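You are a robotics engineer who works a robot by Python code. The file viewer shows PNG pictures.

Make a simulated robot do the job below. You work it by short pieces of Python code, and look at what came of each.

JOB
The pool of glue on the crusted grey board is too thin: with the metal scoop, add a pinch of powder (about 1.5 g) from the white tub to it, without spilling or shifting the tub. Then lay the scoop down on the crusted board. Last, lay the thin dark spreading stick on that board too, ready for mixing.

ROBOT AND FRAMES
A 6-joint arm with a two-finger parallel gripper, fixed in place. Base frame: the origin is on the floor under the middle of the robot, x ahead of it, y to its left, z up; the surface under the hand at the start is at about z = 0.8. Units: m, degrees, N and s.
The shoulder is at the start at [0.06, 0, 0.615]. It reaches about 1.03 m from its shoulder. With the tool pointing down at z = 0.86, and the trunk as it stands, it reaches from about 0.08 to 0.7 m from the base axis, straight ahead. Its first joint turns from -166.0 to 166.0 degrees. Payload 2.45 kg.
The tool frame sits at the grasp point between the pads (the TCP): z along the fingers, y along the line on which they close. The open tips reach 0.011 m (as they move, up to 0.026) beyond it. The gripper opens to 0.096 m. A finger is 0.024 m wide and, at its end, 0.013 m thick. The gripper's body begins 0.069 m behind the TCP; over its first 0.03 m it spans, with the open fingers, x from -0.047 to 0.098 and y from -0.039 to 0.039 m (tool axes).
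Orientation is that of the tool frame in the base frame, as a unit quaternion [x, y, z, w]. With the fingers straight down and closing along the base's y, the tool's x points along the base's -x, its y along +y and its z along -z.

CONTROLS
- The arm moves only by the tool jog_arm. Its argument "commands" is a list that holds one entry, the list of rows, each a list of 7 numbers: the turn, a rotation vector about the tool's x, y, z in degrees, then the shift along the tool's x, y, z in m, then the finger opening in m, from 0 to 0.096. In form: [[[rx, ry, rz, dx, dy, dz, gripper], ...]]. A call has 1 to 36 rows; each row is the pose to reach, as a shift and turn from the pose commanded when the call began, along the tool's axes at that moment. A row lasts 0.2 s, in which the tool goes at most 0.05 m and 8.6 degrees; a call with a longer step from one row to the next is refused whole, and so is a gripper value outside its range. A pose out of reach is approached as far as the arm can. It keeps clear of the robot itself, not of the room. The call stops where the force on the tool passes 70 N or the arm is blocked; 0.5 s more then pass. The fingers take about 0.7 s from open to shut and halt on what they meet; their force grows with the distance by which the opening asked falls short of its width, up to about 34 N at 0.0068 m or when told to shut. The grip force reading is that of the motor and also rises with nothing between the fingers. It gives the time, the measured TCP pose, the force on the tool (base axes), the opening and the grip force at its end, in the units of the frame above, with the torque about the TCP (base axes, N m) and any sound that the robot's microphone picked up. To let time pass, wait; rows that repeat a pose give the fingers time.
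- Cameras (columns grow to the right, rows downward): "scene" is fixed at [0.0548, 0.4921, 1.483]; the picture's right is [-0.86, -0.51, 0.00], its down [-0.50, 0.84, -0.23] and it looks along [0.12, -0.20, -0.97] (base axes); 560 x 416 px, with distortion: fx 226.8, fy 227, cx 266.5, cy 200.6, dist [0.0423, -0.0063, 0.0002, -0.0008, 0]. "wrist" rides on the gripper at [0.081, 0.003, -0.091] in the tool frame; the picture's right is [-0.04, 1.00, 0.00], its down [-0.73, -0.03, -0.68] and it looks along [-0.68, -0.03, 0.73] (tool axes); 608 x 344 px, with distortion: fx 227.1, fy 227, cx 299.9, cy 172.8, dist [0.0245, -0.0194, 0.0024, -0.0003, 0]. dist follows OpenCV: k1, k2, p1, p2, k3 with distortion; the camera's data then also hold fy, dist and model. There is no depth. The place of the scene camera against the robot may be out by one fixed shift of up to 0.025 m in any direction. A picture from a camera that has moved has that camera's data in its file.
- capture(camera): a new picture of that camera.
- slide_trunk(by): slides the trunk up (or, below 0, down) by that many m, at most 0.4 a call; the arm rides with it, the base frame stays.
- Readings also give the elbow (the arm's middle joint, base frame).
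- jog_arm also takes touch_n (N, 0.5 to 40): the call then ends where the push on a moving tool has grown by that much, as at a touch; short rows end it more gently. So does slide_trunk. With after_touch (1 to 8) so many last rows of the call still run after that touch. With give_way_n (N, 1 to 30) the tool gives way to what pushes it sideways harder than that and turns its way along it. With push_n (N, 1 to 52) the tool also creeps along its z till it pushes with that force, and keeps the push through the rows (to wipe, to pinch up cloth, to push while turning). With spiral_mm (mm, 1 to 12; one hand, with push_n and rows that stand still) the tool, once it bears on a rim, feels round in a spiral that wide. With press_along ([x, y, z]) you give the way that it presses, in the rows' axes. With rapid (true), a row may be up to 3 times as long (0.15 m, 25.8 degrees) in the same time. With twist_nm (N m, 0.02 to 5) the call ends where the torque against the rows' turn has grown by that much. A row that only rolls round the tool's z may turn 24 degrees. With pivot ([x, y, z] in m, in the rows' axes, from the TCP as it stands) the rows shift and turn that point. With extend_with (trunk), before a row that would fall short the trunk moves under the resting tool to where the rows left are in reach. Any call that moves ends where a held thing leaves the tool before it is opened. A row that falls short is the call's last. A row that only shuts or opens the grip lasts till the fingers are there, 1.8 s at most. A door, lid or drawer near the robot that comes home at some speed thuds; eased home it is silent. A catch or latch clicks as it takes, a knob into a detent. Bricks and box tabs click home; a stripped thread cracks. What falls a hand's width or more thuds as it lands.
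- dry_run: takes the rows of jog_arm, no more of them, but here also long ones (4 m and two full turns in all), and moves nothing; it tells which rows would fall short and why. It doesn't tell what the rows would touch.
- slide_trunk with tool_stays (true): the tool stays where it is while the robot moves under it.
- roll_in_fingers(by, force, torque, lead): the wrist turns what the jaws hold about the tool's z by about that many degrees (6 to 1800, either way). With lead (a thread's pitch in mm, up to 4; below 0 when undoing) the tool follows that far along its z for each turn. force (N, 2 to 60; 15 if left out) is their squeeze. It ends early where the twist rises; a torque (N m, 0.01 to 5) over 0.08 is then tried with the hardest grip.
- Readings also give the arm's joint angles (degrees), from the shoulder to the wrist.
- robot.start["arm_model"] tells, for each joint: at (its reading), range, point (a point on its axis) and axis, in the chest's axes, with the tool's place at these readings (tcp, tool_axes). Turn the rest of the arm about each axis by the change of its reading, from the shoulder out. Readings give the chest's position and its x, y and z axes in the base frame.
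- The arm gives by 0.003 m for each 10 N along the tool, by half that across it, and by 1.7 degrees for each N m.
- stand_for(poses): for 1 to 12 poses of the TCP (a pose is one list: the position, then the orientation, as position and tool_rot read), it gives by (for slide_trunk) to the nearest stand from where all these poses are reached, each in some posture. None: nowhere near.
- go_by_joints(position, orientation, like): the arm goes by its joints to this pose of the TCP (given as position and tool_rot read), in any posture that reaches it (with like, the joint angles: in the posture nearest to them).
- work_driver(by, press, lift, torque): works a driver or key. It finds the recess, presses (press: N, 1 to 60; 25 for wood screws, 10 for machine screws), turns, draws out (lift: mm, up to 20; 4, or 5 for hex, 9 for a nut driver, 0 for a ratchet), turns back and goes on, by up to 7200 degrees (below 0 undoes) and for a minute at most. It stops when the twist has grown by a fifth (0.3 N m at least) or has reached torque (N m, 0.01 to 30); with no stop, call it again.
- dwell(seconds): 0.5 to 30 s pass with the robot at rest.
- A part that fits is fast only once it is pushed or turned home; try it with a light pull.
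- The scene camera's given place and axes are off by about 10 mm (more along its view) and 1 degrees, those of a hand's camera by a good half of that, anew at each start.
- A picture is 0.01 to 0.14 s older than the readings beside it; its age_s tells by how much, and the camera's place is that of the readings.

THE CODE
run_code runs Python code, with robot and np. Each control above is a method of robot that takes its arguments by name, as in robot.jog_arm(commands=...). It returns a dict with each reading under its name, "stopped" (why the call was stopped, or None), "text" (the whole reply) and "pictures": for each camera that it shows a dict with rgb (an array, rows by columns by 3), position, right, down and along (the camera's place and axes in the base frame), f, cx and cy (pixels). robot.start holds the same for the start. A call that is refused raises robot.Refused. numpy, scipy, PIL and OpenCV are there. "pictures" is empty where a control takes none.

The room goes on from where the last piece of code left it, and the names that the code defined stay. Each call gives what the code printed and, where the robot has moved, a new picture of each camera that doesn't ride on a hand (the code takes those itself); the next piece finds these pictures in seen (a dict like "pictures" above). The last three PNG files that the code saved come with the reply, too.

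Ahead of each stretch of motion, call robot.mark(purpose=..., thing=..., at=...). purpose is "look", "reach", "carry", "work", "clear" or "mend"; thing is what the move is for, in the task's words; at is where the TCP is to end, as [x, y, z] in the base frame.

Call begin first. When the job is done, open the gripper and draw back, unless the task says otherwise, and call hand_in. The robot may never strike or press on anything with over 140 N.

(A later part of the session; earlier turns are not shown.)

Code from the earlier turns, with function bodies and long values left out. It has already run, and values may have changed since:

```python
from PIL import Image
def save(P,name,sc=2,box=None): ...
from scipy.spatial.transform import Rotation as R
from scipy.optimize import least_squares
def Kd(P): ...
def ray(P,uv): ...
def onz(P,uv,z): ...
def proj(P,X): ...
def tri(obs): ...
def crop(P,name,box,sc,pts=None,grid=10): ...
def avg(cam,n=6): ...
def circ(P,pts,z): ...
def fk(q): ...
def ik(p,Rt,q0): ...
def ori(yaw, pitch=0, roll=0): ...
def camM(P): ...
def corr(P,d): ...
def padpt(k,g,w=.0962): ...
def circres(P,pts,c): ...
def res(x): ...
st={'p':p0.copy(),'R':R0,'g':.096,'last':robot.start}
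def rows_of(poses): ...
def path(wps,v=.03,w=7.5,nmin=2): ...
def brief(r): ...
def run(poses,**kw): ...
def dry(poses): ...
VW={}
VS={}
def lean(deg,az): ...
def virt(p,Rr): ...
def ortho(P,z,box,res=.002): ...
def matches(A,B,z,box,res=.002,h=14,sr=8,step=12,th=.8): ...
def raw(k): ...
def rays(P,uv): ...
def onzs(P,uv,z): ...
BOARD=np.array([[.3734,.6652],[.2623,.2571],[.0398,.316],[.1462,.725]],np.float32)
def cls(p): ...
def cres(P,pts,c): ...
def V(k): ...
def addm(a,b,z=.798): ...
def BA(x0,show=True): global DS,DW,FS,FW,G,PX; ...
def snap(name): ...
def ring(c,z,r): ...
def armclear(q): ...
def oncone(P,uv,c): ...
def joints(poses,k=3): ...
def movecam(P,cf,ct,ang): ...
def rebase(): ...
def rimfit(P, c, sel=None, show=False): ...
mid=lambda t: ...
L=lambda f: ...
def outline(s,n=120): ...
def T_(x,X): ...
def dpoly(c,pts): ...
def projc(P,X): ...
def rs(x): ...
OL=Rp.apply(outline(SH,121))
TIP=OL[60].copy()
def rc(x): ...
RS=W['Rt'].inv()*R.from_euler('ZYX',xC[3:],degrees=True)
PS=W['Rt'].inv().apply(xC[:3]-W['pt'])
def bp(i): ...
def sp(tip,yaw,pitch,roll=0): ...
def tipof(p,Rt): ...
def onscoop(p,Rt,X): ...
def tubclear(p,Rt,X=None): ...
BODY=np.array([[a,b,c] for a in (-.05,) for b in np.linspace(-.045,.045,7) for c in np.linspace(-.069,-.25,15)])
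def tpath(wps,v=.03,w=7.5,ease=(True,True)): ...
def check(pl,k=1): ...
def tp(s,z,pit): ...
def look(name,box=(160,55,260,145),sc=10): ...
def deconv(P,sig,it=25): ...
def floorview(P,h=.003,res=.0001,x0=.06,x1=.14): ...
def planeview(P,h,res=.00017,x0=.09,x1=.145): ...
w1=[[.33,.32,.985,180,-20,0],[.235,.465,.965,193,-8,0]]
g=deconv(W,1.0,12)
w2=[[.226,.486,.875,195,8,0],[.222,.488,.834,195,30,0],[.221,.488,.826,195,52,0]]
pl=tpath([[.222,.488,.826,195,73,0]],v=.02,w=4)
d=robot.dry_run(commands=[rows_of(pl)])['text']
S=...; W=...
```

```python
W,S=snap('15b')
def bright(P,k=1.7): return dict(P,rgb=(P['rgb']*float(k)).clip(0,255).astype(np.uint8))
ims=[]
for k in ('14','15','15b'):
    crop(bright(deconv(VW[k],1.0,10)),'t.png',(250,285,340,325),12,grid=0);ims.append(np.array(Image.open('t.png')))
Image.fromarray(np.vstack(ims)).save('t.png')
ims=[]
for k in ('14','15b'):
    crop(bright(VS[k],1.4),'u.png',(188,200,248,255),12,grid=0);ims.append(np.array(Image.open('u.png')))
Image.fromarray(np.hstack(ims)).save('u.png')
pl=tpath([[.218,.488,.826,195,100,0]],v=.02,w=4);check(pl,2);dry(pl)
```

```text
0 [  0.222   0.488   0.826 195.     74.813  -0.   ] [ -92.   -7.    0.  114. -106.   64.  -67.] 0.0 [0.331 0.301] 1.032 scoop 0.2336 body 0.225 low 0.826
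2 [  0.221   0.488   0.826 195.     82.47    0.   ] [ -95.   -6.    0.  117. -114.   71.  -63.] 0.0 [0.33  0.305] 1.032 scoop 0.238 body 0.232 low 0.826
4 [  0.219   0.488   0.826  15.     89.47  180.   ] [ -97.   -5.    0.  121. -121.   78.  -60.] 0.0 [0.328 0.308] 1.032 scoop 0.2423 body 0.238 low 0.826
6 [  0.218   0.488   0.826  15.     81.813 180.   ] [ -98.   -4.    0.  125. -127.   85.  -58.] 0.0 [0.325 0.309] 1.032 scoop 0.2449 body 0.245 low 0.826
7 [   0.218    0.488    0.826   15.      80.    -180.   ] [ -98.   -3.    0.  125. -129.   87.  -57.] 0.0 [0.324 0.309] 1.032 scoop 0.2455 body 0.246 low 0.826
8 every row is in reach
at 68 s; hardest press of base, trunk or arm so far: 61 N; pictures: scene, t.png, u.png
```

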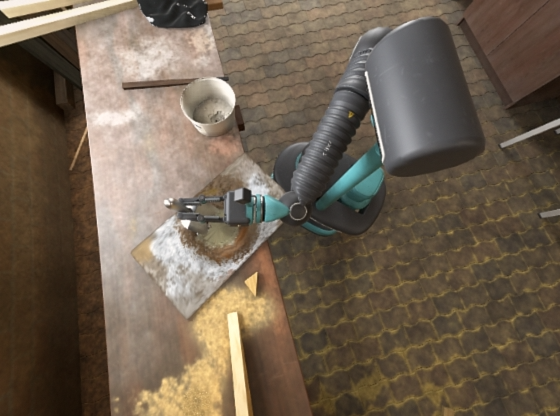

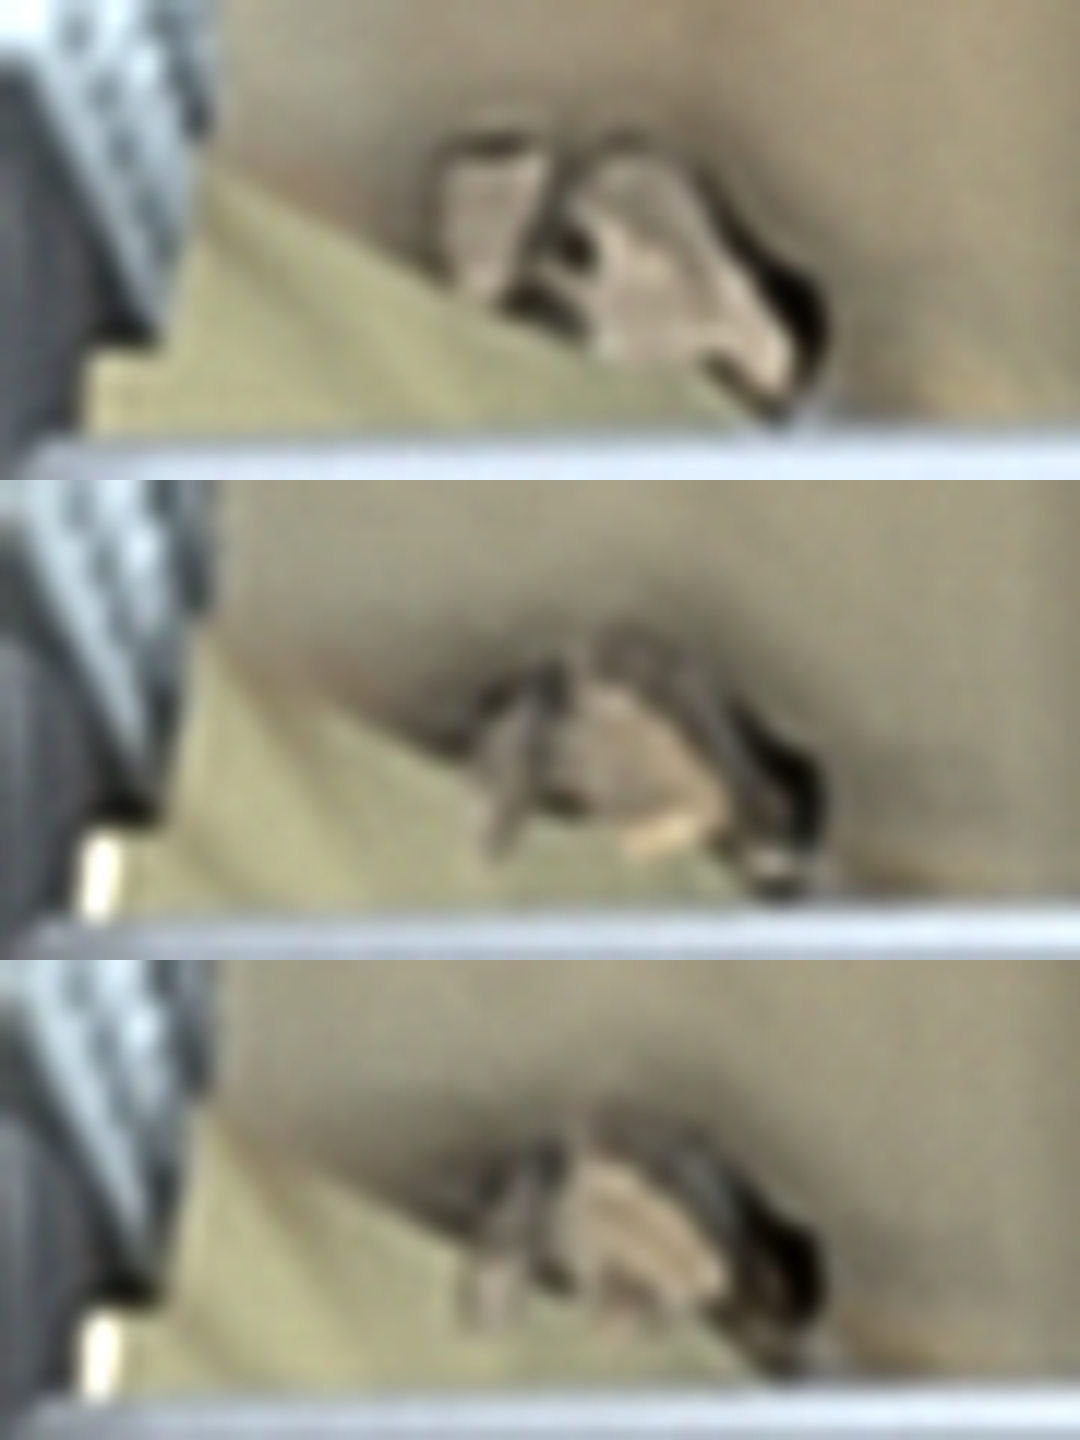

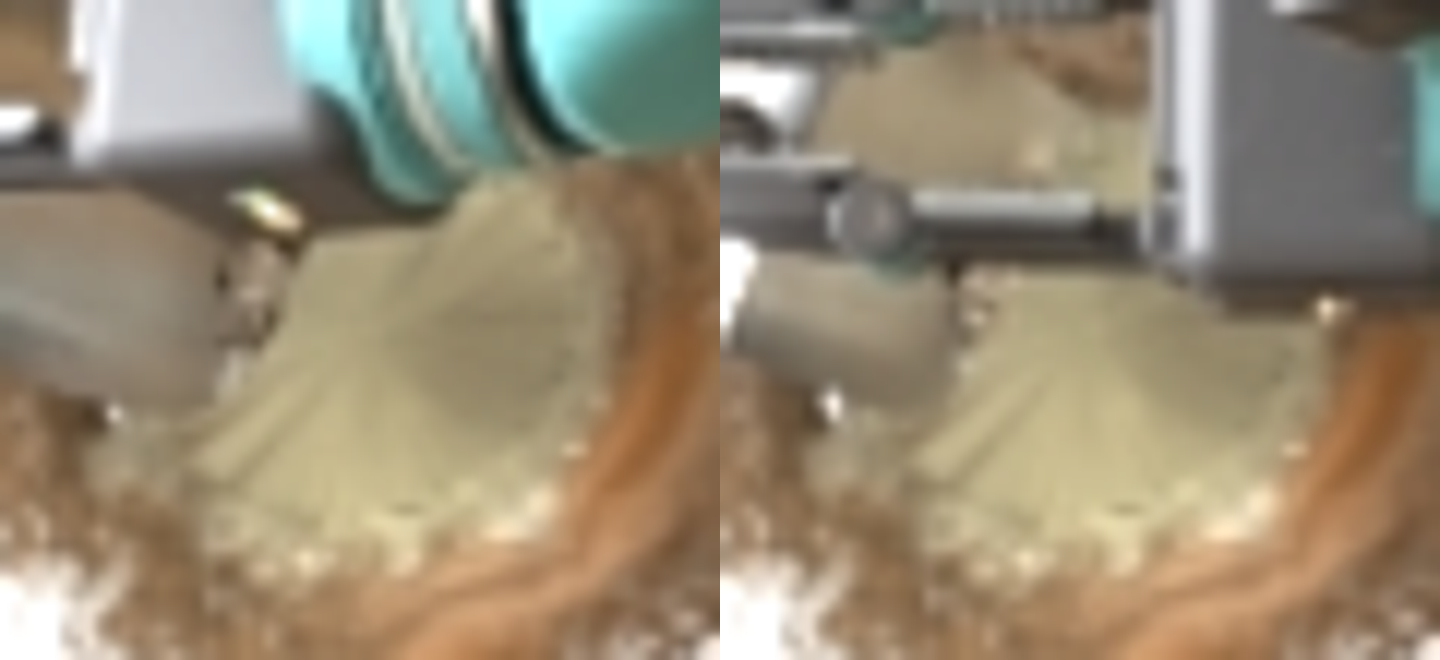

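```python
pl=tpath([[.223,.489,.828,200,89,0]],v=.02,w=4);check(pl,2)
q,e=ik(pl[-1][0],pl[-1][1],st['last']['joint angles']);print('wrist',fk(q)[3])
d=robot.dry_run(commands=[rows_of(pl)])['text'];print(d)
if 'every row is in reach' in d and fk(q)[3][2]>.89:
    robot.mark(purpose='work',thing='powder into the pool of glue',at=pl[-1][0].tolist())
    r=run(pl);W,S=look('16',box=(160,175,270,265),sc=10)
```

```text
0 [  0.222   0.488   0.826 195.479  74.532  -0.   ] [ -92.   -7.    0.  114. -106.   63.  -67.] 0.0 [0.332 0.301] 1.032 scoop 0.2333 body 0.224 low 0.8262
2 [  0.222   0.488   0.827 197.5    81.      0.   ] [ -93.   -8.    0.  118. -114.   66.  -63.] 0.0 [0.333 0.301] 1.032 scoop 0.2359 body 0.227 low 0.827
4 [  0.223   0.489   0.828 199.521  87.468   0.   ] [ -94.   -8.    0.  122. -122.   70.  -58.] 0.0 [0.333 0.3  ] 1.032 scoop 0.2377 body 0.228 low 0.8278
5 [  0.223   0.489   0.828 200.     89.      0.   ] [ -94.   -8.    0.  123. -124.   71.  -57.] 0.0 [0.333 0.299] 1.032 scoop 0.238 body 0.228 low 0.828
wrist [0.0337 0.3474 0.9072]
every row is in reach
time_s: 69.2
position: [0.1961, 0.473, 0.9785]
tool_rot: [0.535, 0.204, 0.785, -0.238]
force: [-0.3, -0.5, -0.7]
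moment: [-0.03, 0.04, 0.02]
width: 0.0187
gripper_force: 34.4
joint angles: [-94.8, -7.8, 0.0, 123.4, -123.9, 71.9, -56.8]
elbow: [0.0592, -0.0183, 1.0326]
joints allow a turn about the tool's z of: [220.0, -110.0]
trunk travel left (down, up): [-0.15, 0.0]
chest position: [0.0002, 0.0007, 0.614]
chest axes: [[1.0, 0.0, 0.0], [0.0, 1.0, -0.0003], [0.0, 0.0003, 1.0]]
hardest press of base, trunk or arm so far: 61 N
err [-0.003  -0.0014 -0.0035] [-0.05 -0.54  0.09]
tip [  0.2227   0.4874   0.8245 212.9559  89.1488  13.0236]
at 70 s; hardest press of base, trunk or arm so far: 61 N; pictures: scene, a.png, b.png
```

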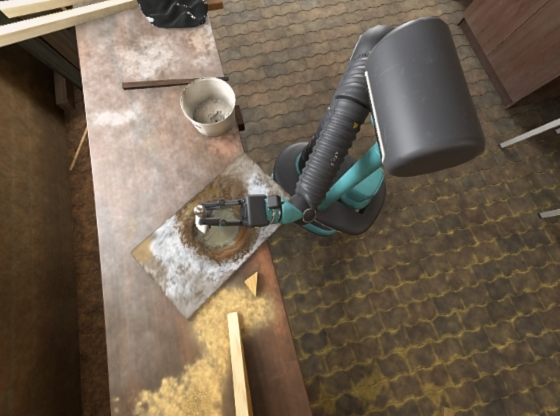

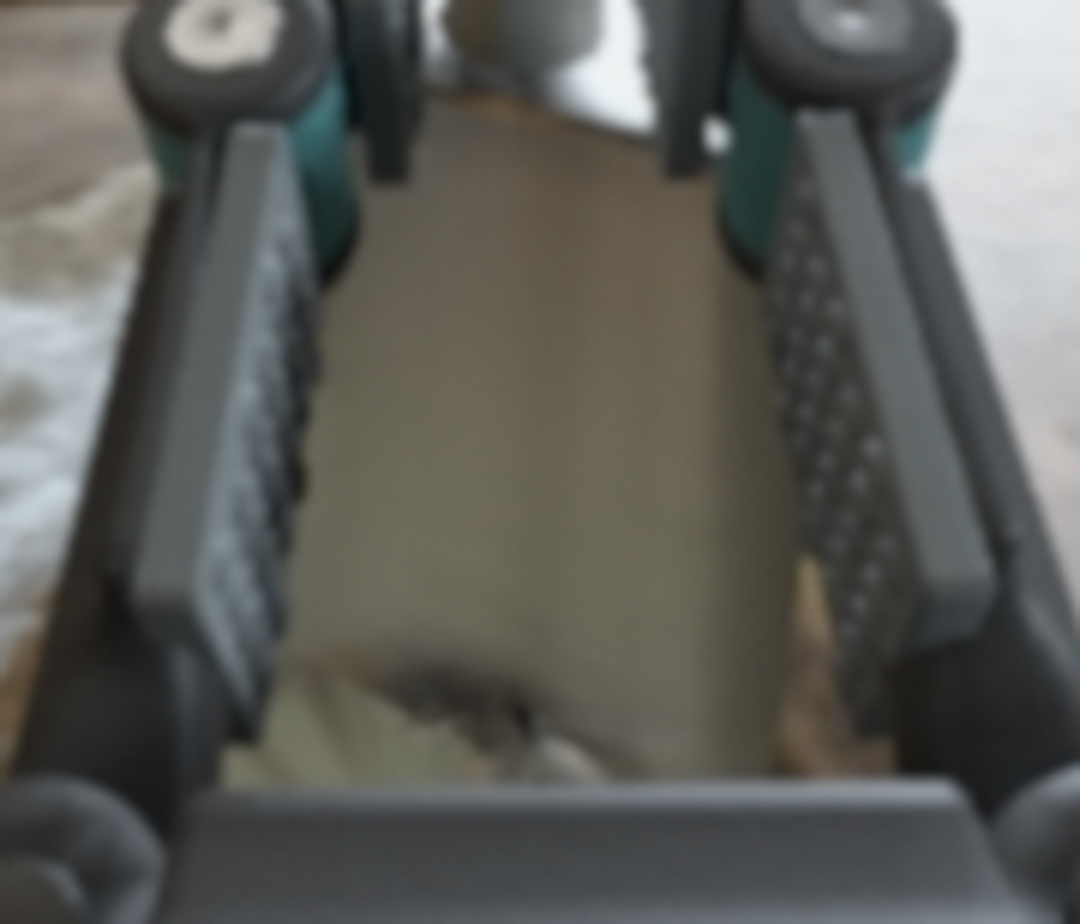

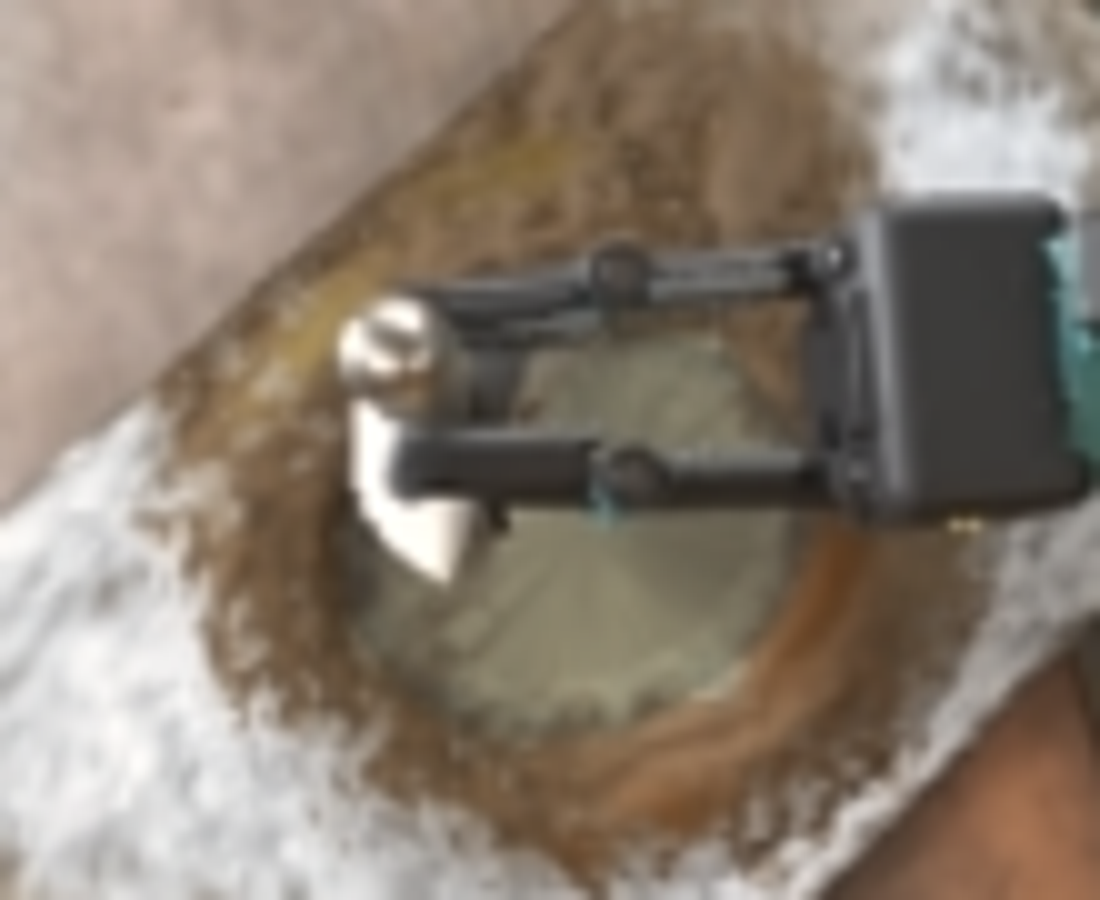

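```python
W,S=snap('16b')
def lipcmp(keys,k=1.7):
    ims=[]
    for n in keys:
        crop(bright(deconv(VW[n],1.0,10),k),'t.png',(250,285,340,325),12,grid=0);ims.append(np.array(Image.open('t.png')))
    Image.fromarray(np.vstack(ims)).save('t.png')
lipcmp(('9','16','16b'))
```

```text
at 70 s; hardest press of base, trunk or arm so far: 61 N; pictures: t.png
```

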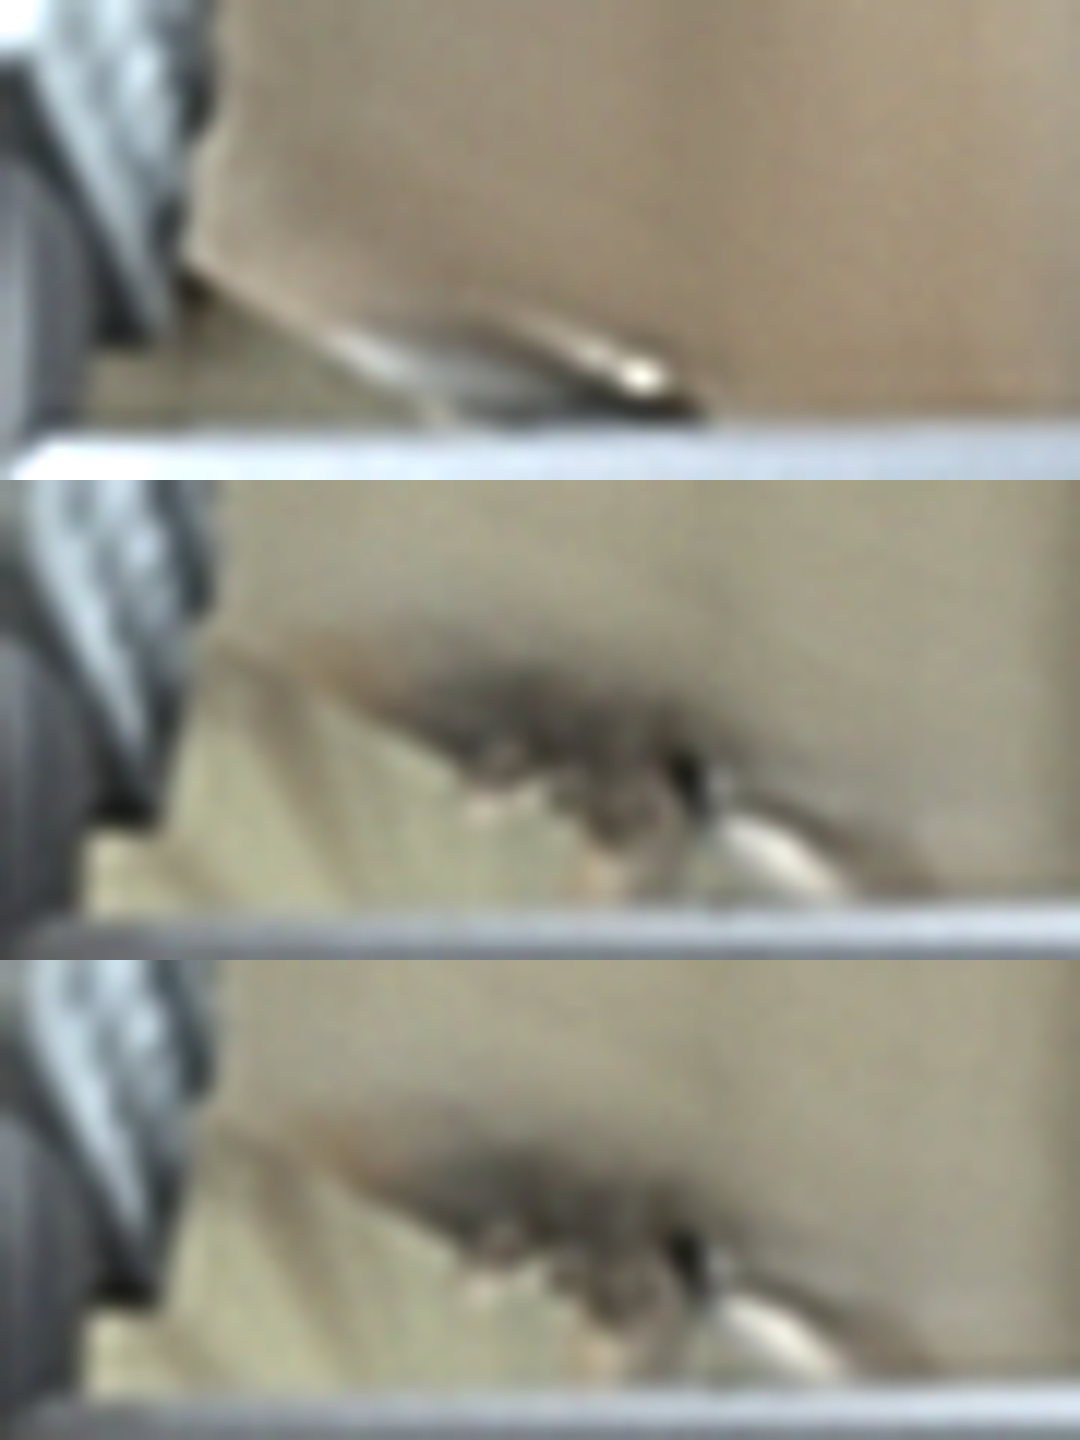

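```python
h2=np.array([np.cos(np.radians(200)),np.sin(np.radians(200)),0]);t0=np.array([.222,.489,.834])
pl=[sp([.223,.489,.830],200,92),sp([.2225,.489,.832],200,97),sp(t0,200,101)]
pl+=[sp(t0+.007*h2,200,101),sp(t0-.008*h2,200,101),sp(t0+.007*h2,200,101),sp(t0-.008*h2,200,101),sp(t0-.008*h2,200,101)]
q=st['last']['joint angles']
for p,Rr,_ in pl[2:5]: q,e=ik(p,Rr,q);print(q.round(0),'wrist',fk(q)[3],(p+Rr.apply(BODY))[:,2].min())
d=robot.dry_run(commands=[rows_of(pl)])['text'];print(d)
if 'every row is in reach' in d and fk(q)[3][2]>.862:
    robot.mark(purpose='work',thing='powder into the pool of glue',at=pl[-1][0].tolist())
    ok=True
print(onzs(VS['16'],[(311,215),(290,208)],.93))
crop(VS['16'],'a.png',(190,130,390,270),6,grid=10,pts=proj(VS['16'],np.c_[BOARD,np.full(4,.804)]))
```

```text
[ -96.   -6.    0.  128. -134.   83.  -54.] wrist [0.0219 0.3435 0.8644] 0.8019759490048223
[ -98.   -6.    0.  128. -133.   84.  -54.] wrist [0.0153 0.3411 0.8644] 0.8019759490048223
[ -95.   -6.    0.  127. -134.   82.  -53.] wrist [0.0294 0.3462 0.8644] 0.8019759490048223
every row is in reach
[[0.0086 0.3536 0.93  ]
 [0.059  0.3641 0.93  ]]
at 70 s; hardest press of base, trunk or arm so far: 61 N; pictures: scene, a.png
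```

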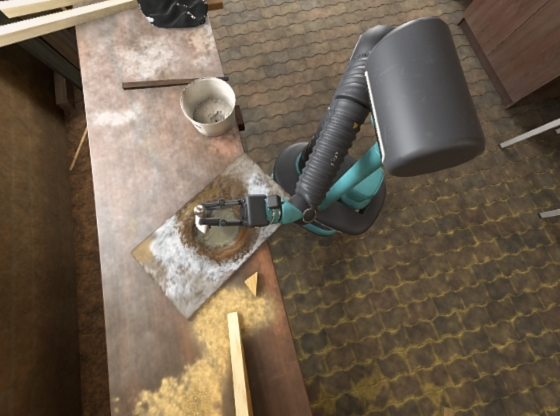

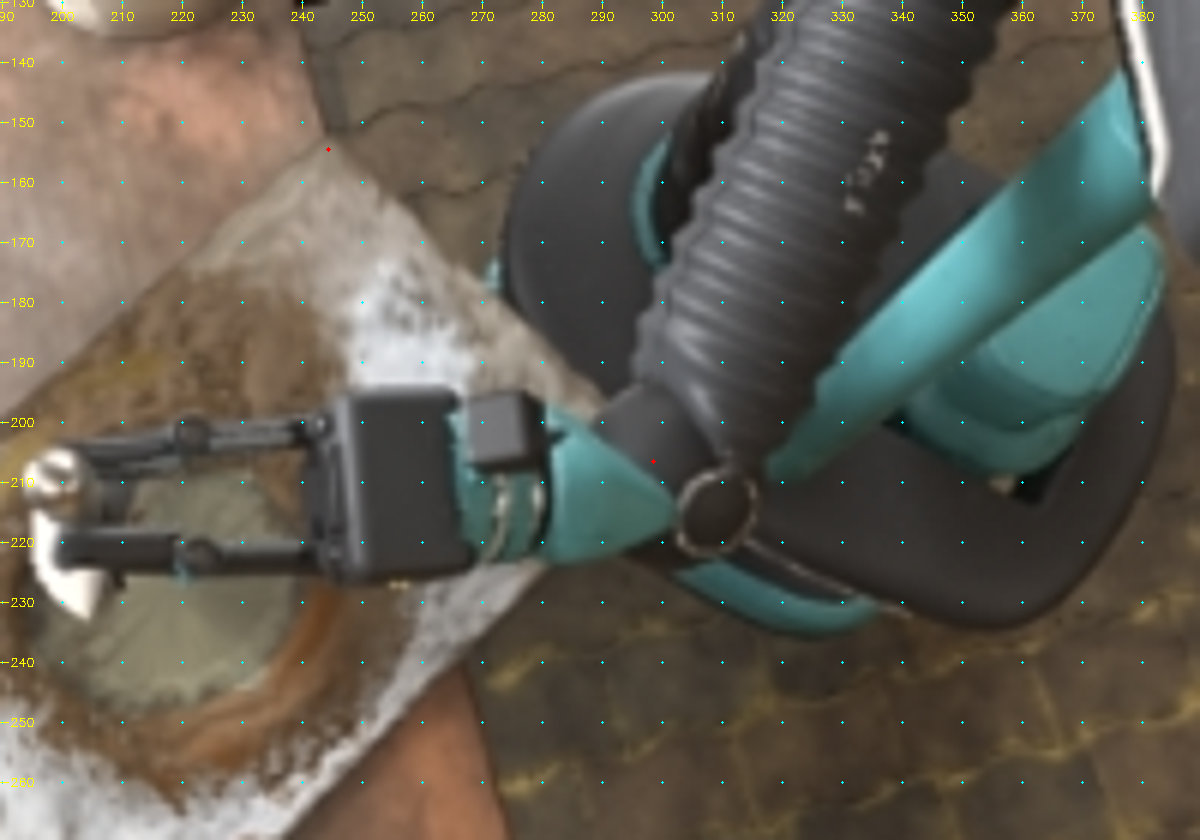

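```python
t0=np.array([.219,.488,.844])
pl=[sp([.222,.489,.835],200,92),sp([.220,.488,.842],200,95.5),sp(t0,200,97)]
pl+=[sp(t0-.016*h2,200,97),sp(t0,200,97),sp(t0-.016*h2,200,97),sp(t0-.004*h2,200,97)]
q=st['last']['joint angles']
for p,Rr,_ in pl[1:4]: q,e=ik(p,Rr,q);print(q.round(0),'wrist',fk(q)[3])
d=robot.dry_run(commands=[rows_of(pl)])['text'];print(d)
if 'every row is in reach' in d and fk(q)[3][2]>.885:
    robot.mark(purpose='work',thing='powder into the pool of glue',at=pl[-1][0].tolist())
    r=run(pl);W,S=look('17',box=(160,175,270,265),sc=10);lipcmp(('16','17'))
```

```text
[ -96.   -8.    0.  124. -129.   77.  -57.] wrist [0.0237 0.3438 0.895 ]
[ -96.   -7.    0.  125. -130.   78.  -57.] wrist [0.0214 0.3434 0.8909]
[ -94.   -7.    0.  124. -131.   76.  -55.] wrist [0.0365 0.3489 0.8909]
every row is in reach
time_s: 71.3
position: [0.1744, 0.4641, 0.9896]
tool_rot: [0.477, 0.2, 0.822, -0.237]
force: [-0.3, -0.3, -1.3]
moment: [-0.03, 0.04, 0.01]
width: 0.0187
gripper_force: 34.2
joint angles: [-96.3, -7.5, 0.0, 125.6, -130.3, 78.5, -56.0]
elbow: [0.0627, -0.0152, 1.0359]
joints allow a turn about the tool's z of: [220.0, -110.0]
trunk travel left (down, up): [-0.15, 0.0]
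chest position: [0.0002, 0.0006, 0.614]
chest axes: [[1.0, 0.0, 0.0], [0.0, 1.0, -0.0002], [0.0, 0.0002, 1.0]]
hardest press of base, trunk or arm so far: 61 N
err [-0.0045 -0.0035 -0.0031] [-0.05 -0.43  0.07]
tip [  0.2213   0.4882   0.8427  18.4067  82.8361 178.4229]
at 72 s; hardest press of base, trunk or arm so far: 61 N; pictures: scene, a.png, b.png, t.png
```

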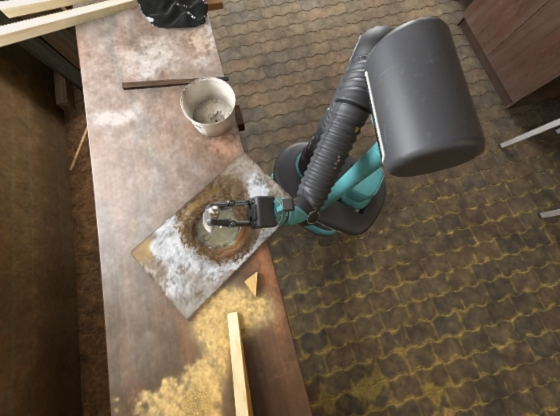

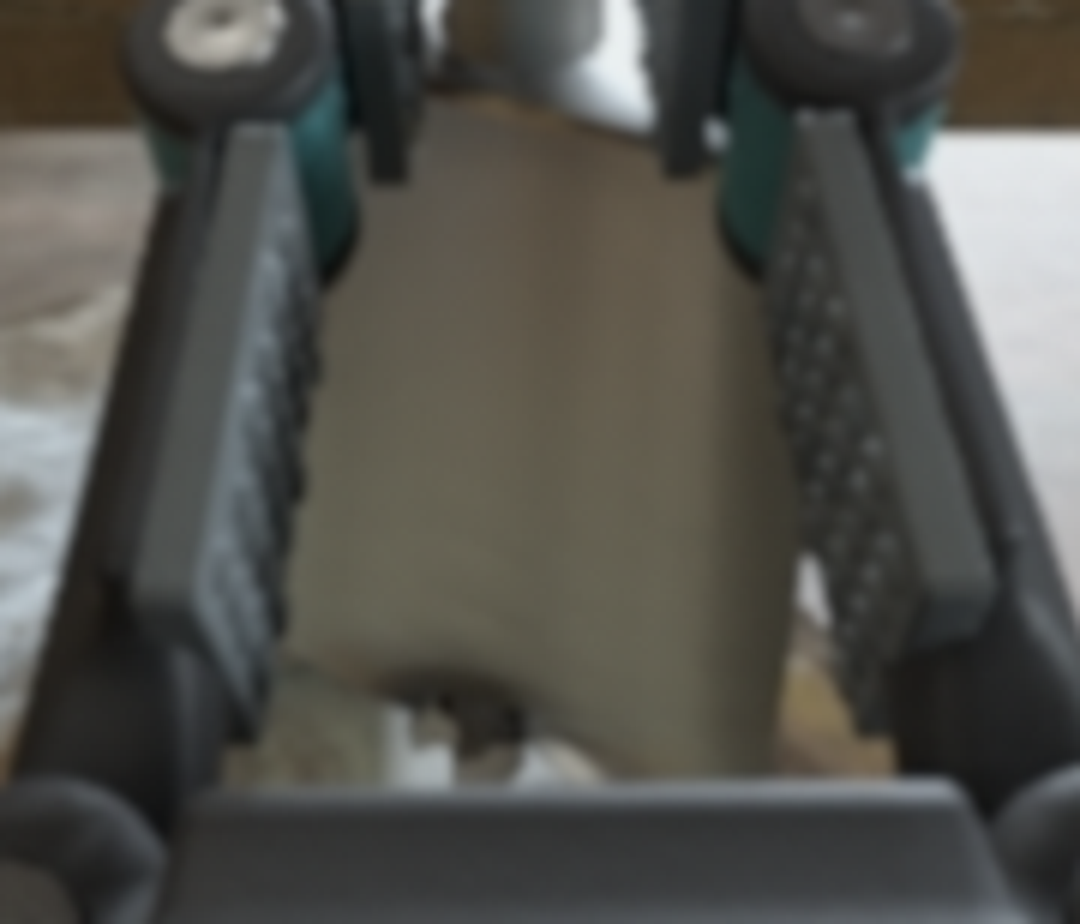

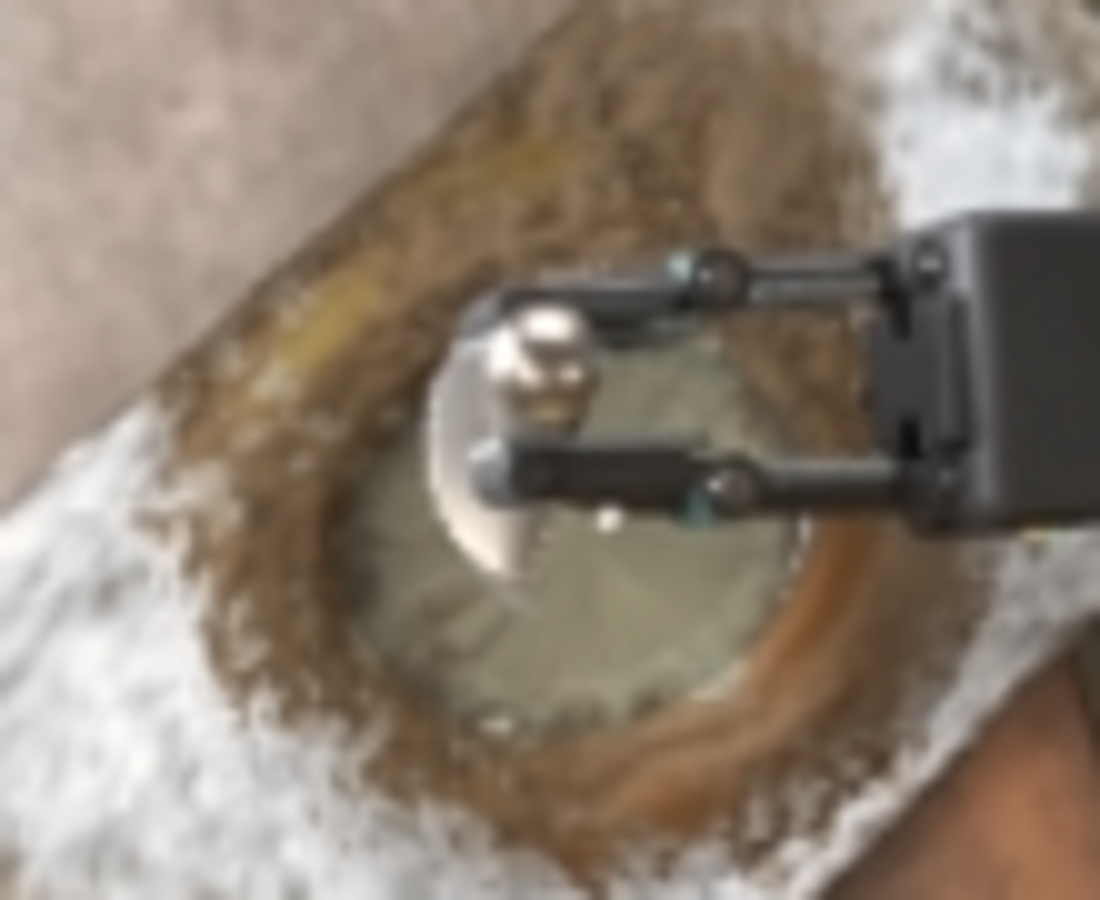

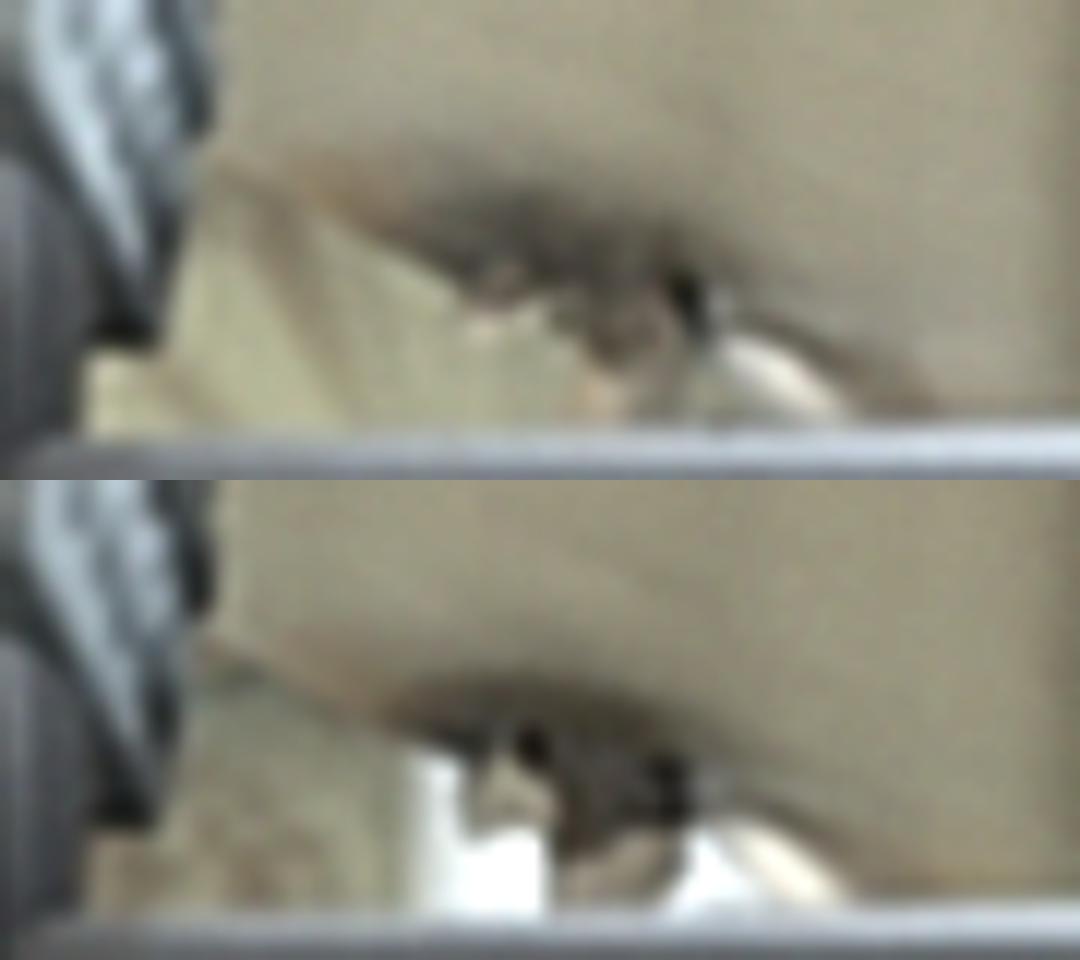

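```python
tf=np.array([.210,.485,.844]);tb=tf-.036*h2+[0,0,.014]
pl=[sp(tb,200,99),sp(tf,200,97),sp(tb,200,99),sp(tf,200,97),sp(tb,200,99)]
q=st['last']['joint angles']
for p,Rr,_ in pl[:2]: q,e=ik(p,Rr,q);print(q.round(0),'wrist',fk(q)[3])
d=robot.dry_run(commands=[rows_of(pl)])['text'];print(d)
if 'every row is in reach' in d:
    robot.mark(purpose='work',thing='powder into the pool of glue',at=pl[-1][0].tolist())
    r=run(pl,rapid=True);W,S=look('18',box=(160,175,270,265),sc=10);lipcmp(('17','18'))
```

```text
[ -92.   -7.    0.  123. -134.   76.  -55.] wrist [0.0449 0.3522 0.8967]
[ -98.   -8.    0.  125. -129.   79.  -57.] wrist [0.0124 0.3404 0.8909]
every row is in reach
time_s: 73.1
position: [0.1925, 0.4705, 1.003]
tool_rot: [0.463, 0.197, 0.831, -0.237]
force: [0.9, 1.2, -1.0]
moment: [-0.05, 0.03, -0.02]
width: 0.0187
gripper_force: 33.7
joint angles: [-92.9, -6.8, 0.0, 123.9, -133.8, 76.7, -54.8]
elbow: [0.0607, -0.0118, 1.0355]
joints allow a turn about the tool's z of: [220.0, -110.0]
trunk travel left (down, up): [-0.15, 0.0]
chest position: [0.0002, 0.0006, 0.614]
chest axes: [[1.0, 0.0, 0.0], [0.0, 1.0, -0.0002], [0.0, 0.0002, 1.0]]
hardest press of base, trunk or arm so far: 61 N
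err [-0.0027 -0.0033 -0.0019] [ 0.13 -0.28 -0.02]
tip [  0.2422   0.4982   0.8567  19.058   80.8798 179.1415]
at 73 s; hardest press of base, trunk or arm so far: 61 N; pictures: scene, a.png, b.png, t.png
```

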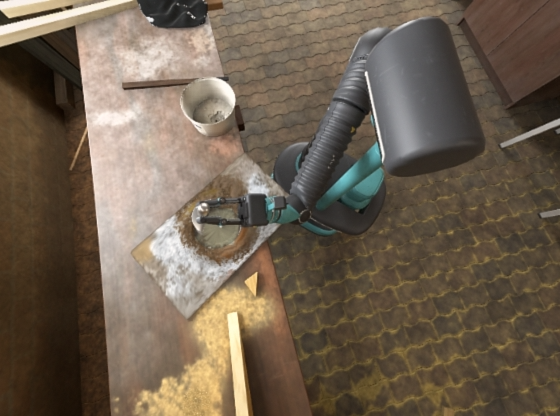

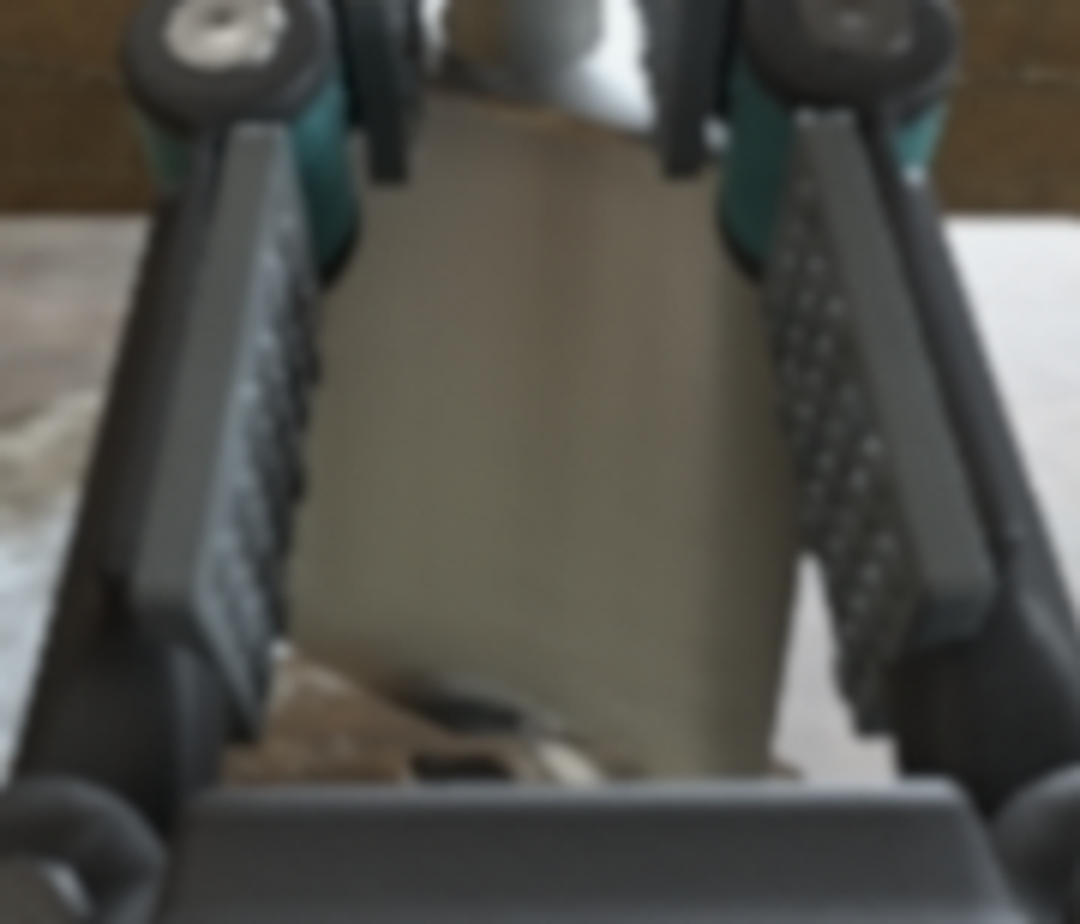

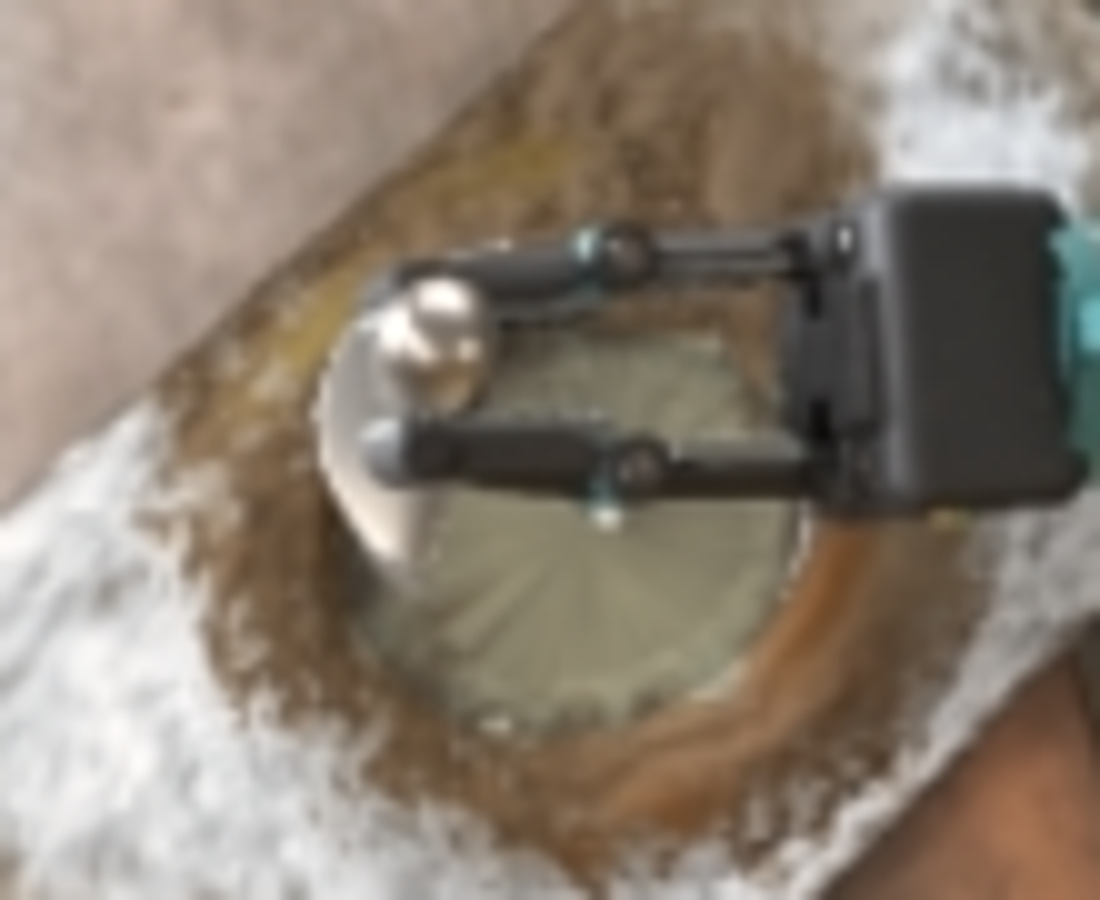

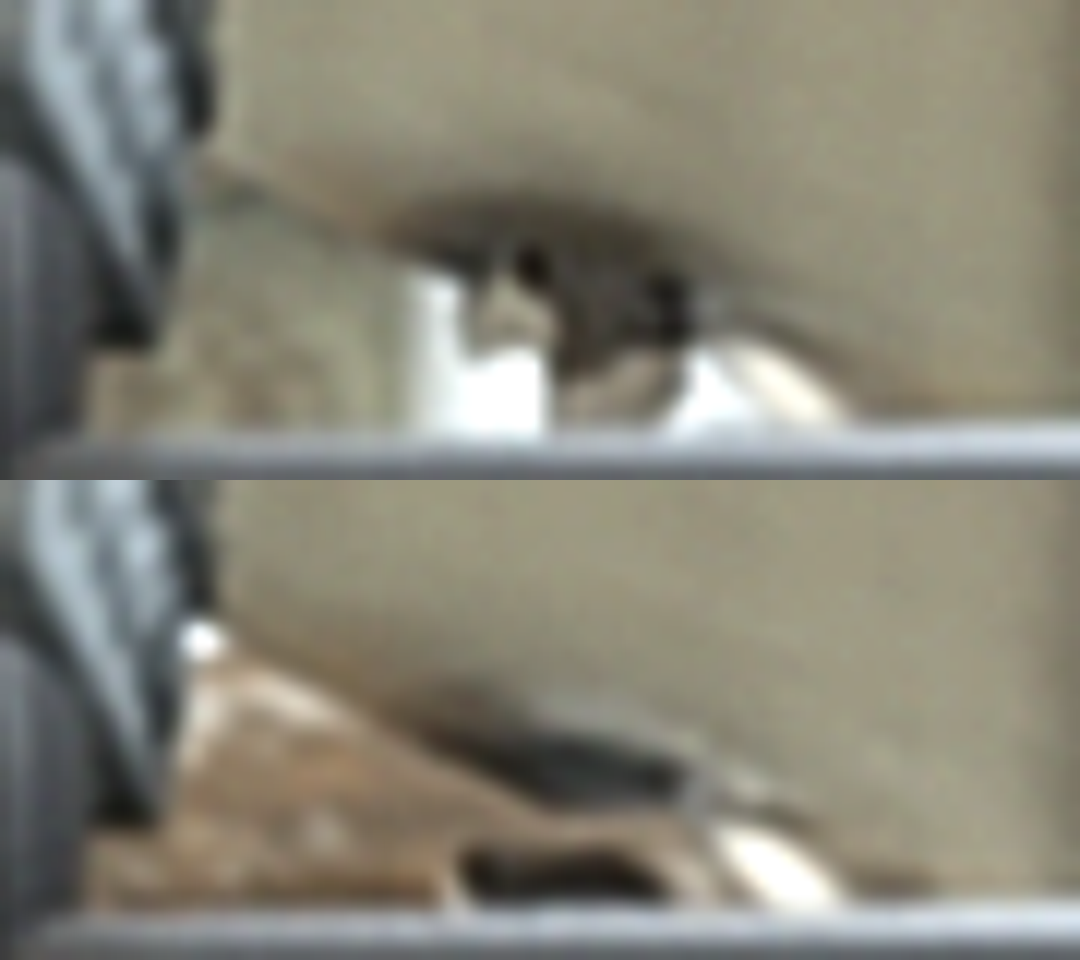

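```python
RS0,PS0=RS,PS.copy();GP=np.array([0,0,.0135])
def slip(x):
    Q=R.from_rotvec([0,np.radians(x[0]),0]);return Q*RS0,GP+Q.apply(PS0-GP)+[x[1],0,x[2]]
W=VW['18']
crop(VW['8'],'t.png',(270,20,350,100),6);a=np.array(Image.open('t.png'));crop(bright(W,1.3),'t.png',(270,20,350,100),6);Image.fromarray(np.hstack([a,np.array(Image.open('t.png'))])).save('t.png')
def rs_(x):
    a,b=slip(x);o=W['pt']+W['Rt'].apply(a.apply(OL)+b)
    return np.r_[dpoly(proj(W,o),[(268,298),(280,304.5),(296,313),(349,314),(353,283)]),dpoly(proj(W,o[[0,-1]]),[(295,205.5),(326,213.5)]),x[1:]/.001]
f=least_squares(rs_,[0,0,0.],x_scale=[1,.001,.001]);print(f.x,f.fun.round(1))
RS,PS=slip(f.x);TIPt=RS.apply(TIP)+PS;print(TIPt)
def tipof(p,Rt):
    e=(Rt*RS).as_euler('ZYX',degrees=True)
    if abs(e[2])>90: e=np.array([e[0]+180,180-e[1],(e[2]+360)%360-180])
    return np.r_[p+Rt.apply(TIPt),e[0]%360,e[1:]]
st['p']=st['p']+np.array([-.002,-.0015,-.001]);st['R']=R.from_rotvec(np.radians([.1,-.4,.1]))*st['R']
print(tipof(st['p'],st['R']))
b3=PX['b3'][:2];bu=(PX['b4']+PX['b1']-PX['b3']-PX['b2'])[:2];bu/=np.linalg.norm(bu);bv=np.array([bu[1],-bu[0]])
B=lambda u,v:b3+u*bu+v*bv
print([np.array([bu,bv])@(PX[k][:2]-b3) for k in ('b1','b2','b4')],B(.338,.017),B(.388,.228))
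pl=tpath([[.24,.51,.865,196,72,0],[.20,.56,.858,187,32,0],[.15,.615,.84,179,4,0]],v=.025,w=7.5);check(pl,2);dry(pl)
```

```text
[ 3.4515  0.0005 -0.0007] [ 1.4  1.3 -1.2 -3.2 -0.5  0.9 -0.9  0.5 -0.7]
[-0.1558 -0.0067 -0.0172]
[  0.2494   0.5013   0.8603 204.3028 102.7486   3.8967]
[array([0.4214, 0.2353]), array([-0.0026,  0.2347]), array([ 0.4221, -0.0006])] [0.1412 0.6352] [0.358  0.6303]
0 [  0.249   0.501   0.861 203.351  99.438   3.296] [ -92.   -7.    0.  122. -131.   73.  -57.] 0.0 [0.332 0.293] 1.032 scoop 0.2335 body 0.228 low 0.8612
2 [  0.246   0.504   0.864 199.484  85.51    0.999] [ -91.   -7.    0.  112. -114.   61.  -67.] 0.0 [0.333 0.299] 1.032 scoop 0.2373 body 0.233 low 0.864
4 [  0.239   0.511   0.865 195.741  70.942   0.   ] [-88.  -5.   0. 102. -94.  56. -80.] 0.0 [0.326 0.302] 1.032 scoop 0.2443 body 0.239 low 0.865
6 [  0.229   0.524   0.864 192.484  56.466   0.   ] [-84.   0.   0.  90. -72.  56. -94.] 0.0 [0.312 0.3  ] 1.03 scoop 0.2574 body 0.249 low 0.8637
8 [  0.213   0.544   0.861 189.385  42.071   0.   ] [ -81.    7.    0.   79.  -53.   60. -104.] 0.0 [0.293 0.289] 1.023 scoop 0.2731 body 0.263 low 0.8607
10 [  0.194   0.567   0.856 185.9    27.758   0.   ] [ -77.   13.    0.   69.  -38.   67. -109.] 0.0 [0.27 0.27] 1.01 scoop 0.2862 body 0.277 low 0.8559
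12 [  0.169   0.594   0.848 181.902  13.543   0.   ] [ -75.   19.    0.   62.  -24.   73. -109.] 0.0 [0.248 0.248] 0.995 scoop 0.305 body 0.297 low 0.8442
14 [  0.15    0.615   0.84  179.      4.      0.   ] [ -74.   22.    0.   60.  -16.   76. -106.] 0.0 [0.236 0.236] 0.985 scoop 0.3232 body 0.314 low 0.8334
15 every row is in reach
at 73 s; hardest press of base, trunk or arm so far: 61 N; pictures: scene, t.png
```

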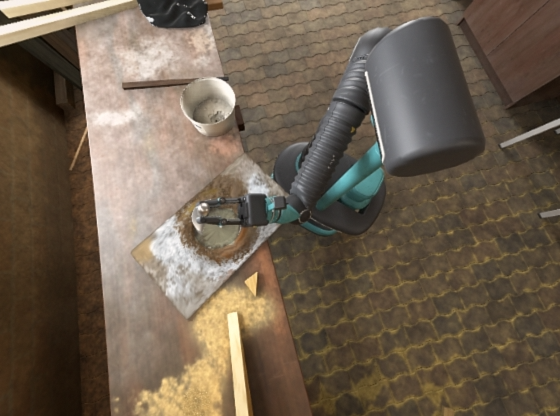

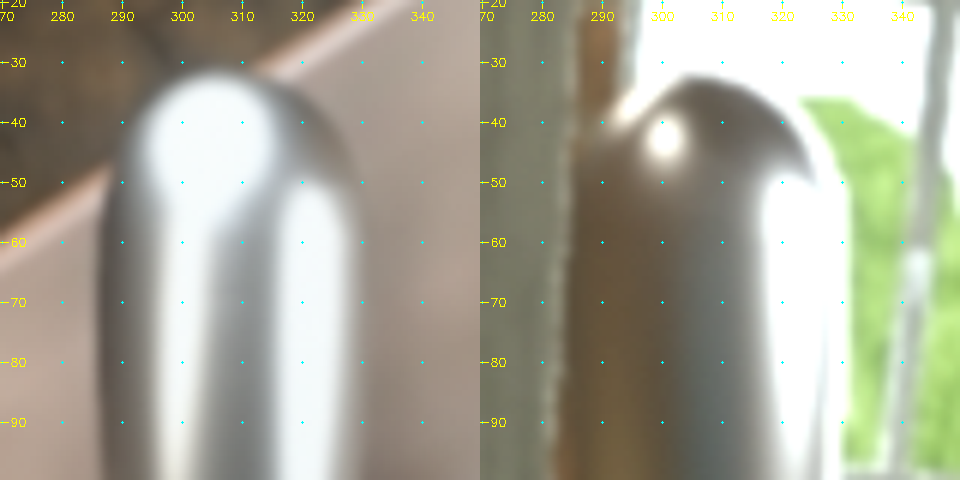

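```python
robot.mark(purpose='carry',thing='metal scoop',at=pl[-1][0].tolist())
r=run(pl);W,S=snap('19');print(tipof(W['pt'],W['Rt']))
crop(W,'a.png',(0,0,608,344),3,grid=50);u,v=proj(W,[.215,.485,.81])[0].astype(int);print(u,v)
crop(W,'b.png',(max(u-70,0),max(v-60,0),min(u+70,608),min(v+60,344)),8,grid=10);crop(S,'c.png',(170,190,270,300),9,grid=0)
```

```text
time_s: 76.7
position: [0.3032, 0.607, 0.8784]
tool_rot: [0.972, 0.007, 0.189, -0.14]
force: [-0.5, -0.6, -0.5]
moment: [0.01, -0.08, -0.02]
width: 0.0187
gripper_force: 34.0
joint angles: [-73.6, 21.9, 0.0, 60.6, -16.4, 75.5, -106.2]
elbow: [0.1153, 0.1864, 0.985]
joints allow a turn about the tool's z of: [270.0, -60.0]
trunk travel left (down, up): [-0.15, 0.0]
chest position: [0.0002, 0.0007, 0.614]
chest axes: [[1.0, 0.0, -0.0001], [0.0, 1.0, -0.0004], [0.0001, 0.0004, 1.0]]
hardest press of base, trunk or arm so far: 61 N
err [ 0.0017 -0.     -0.0019] [-0.26 -0.03 -0.02]
[  0.1498   0.6153   0.8391 179.0946   3.7267   0.1945]
474 270
at 77 s; hardest press of base, trunk or arm so far: 61 N; pictures: scene, a.png, b.png, c.png
```

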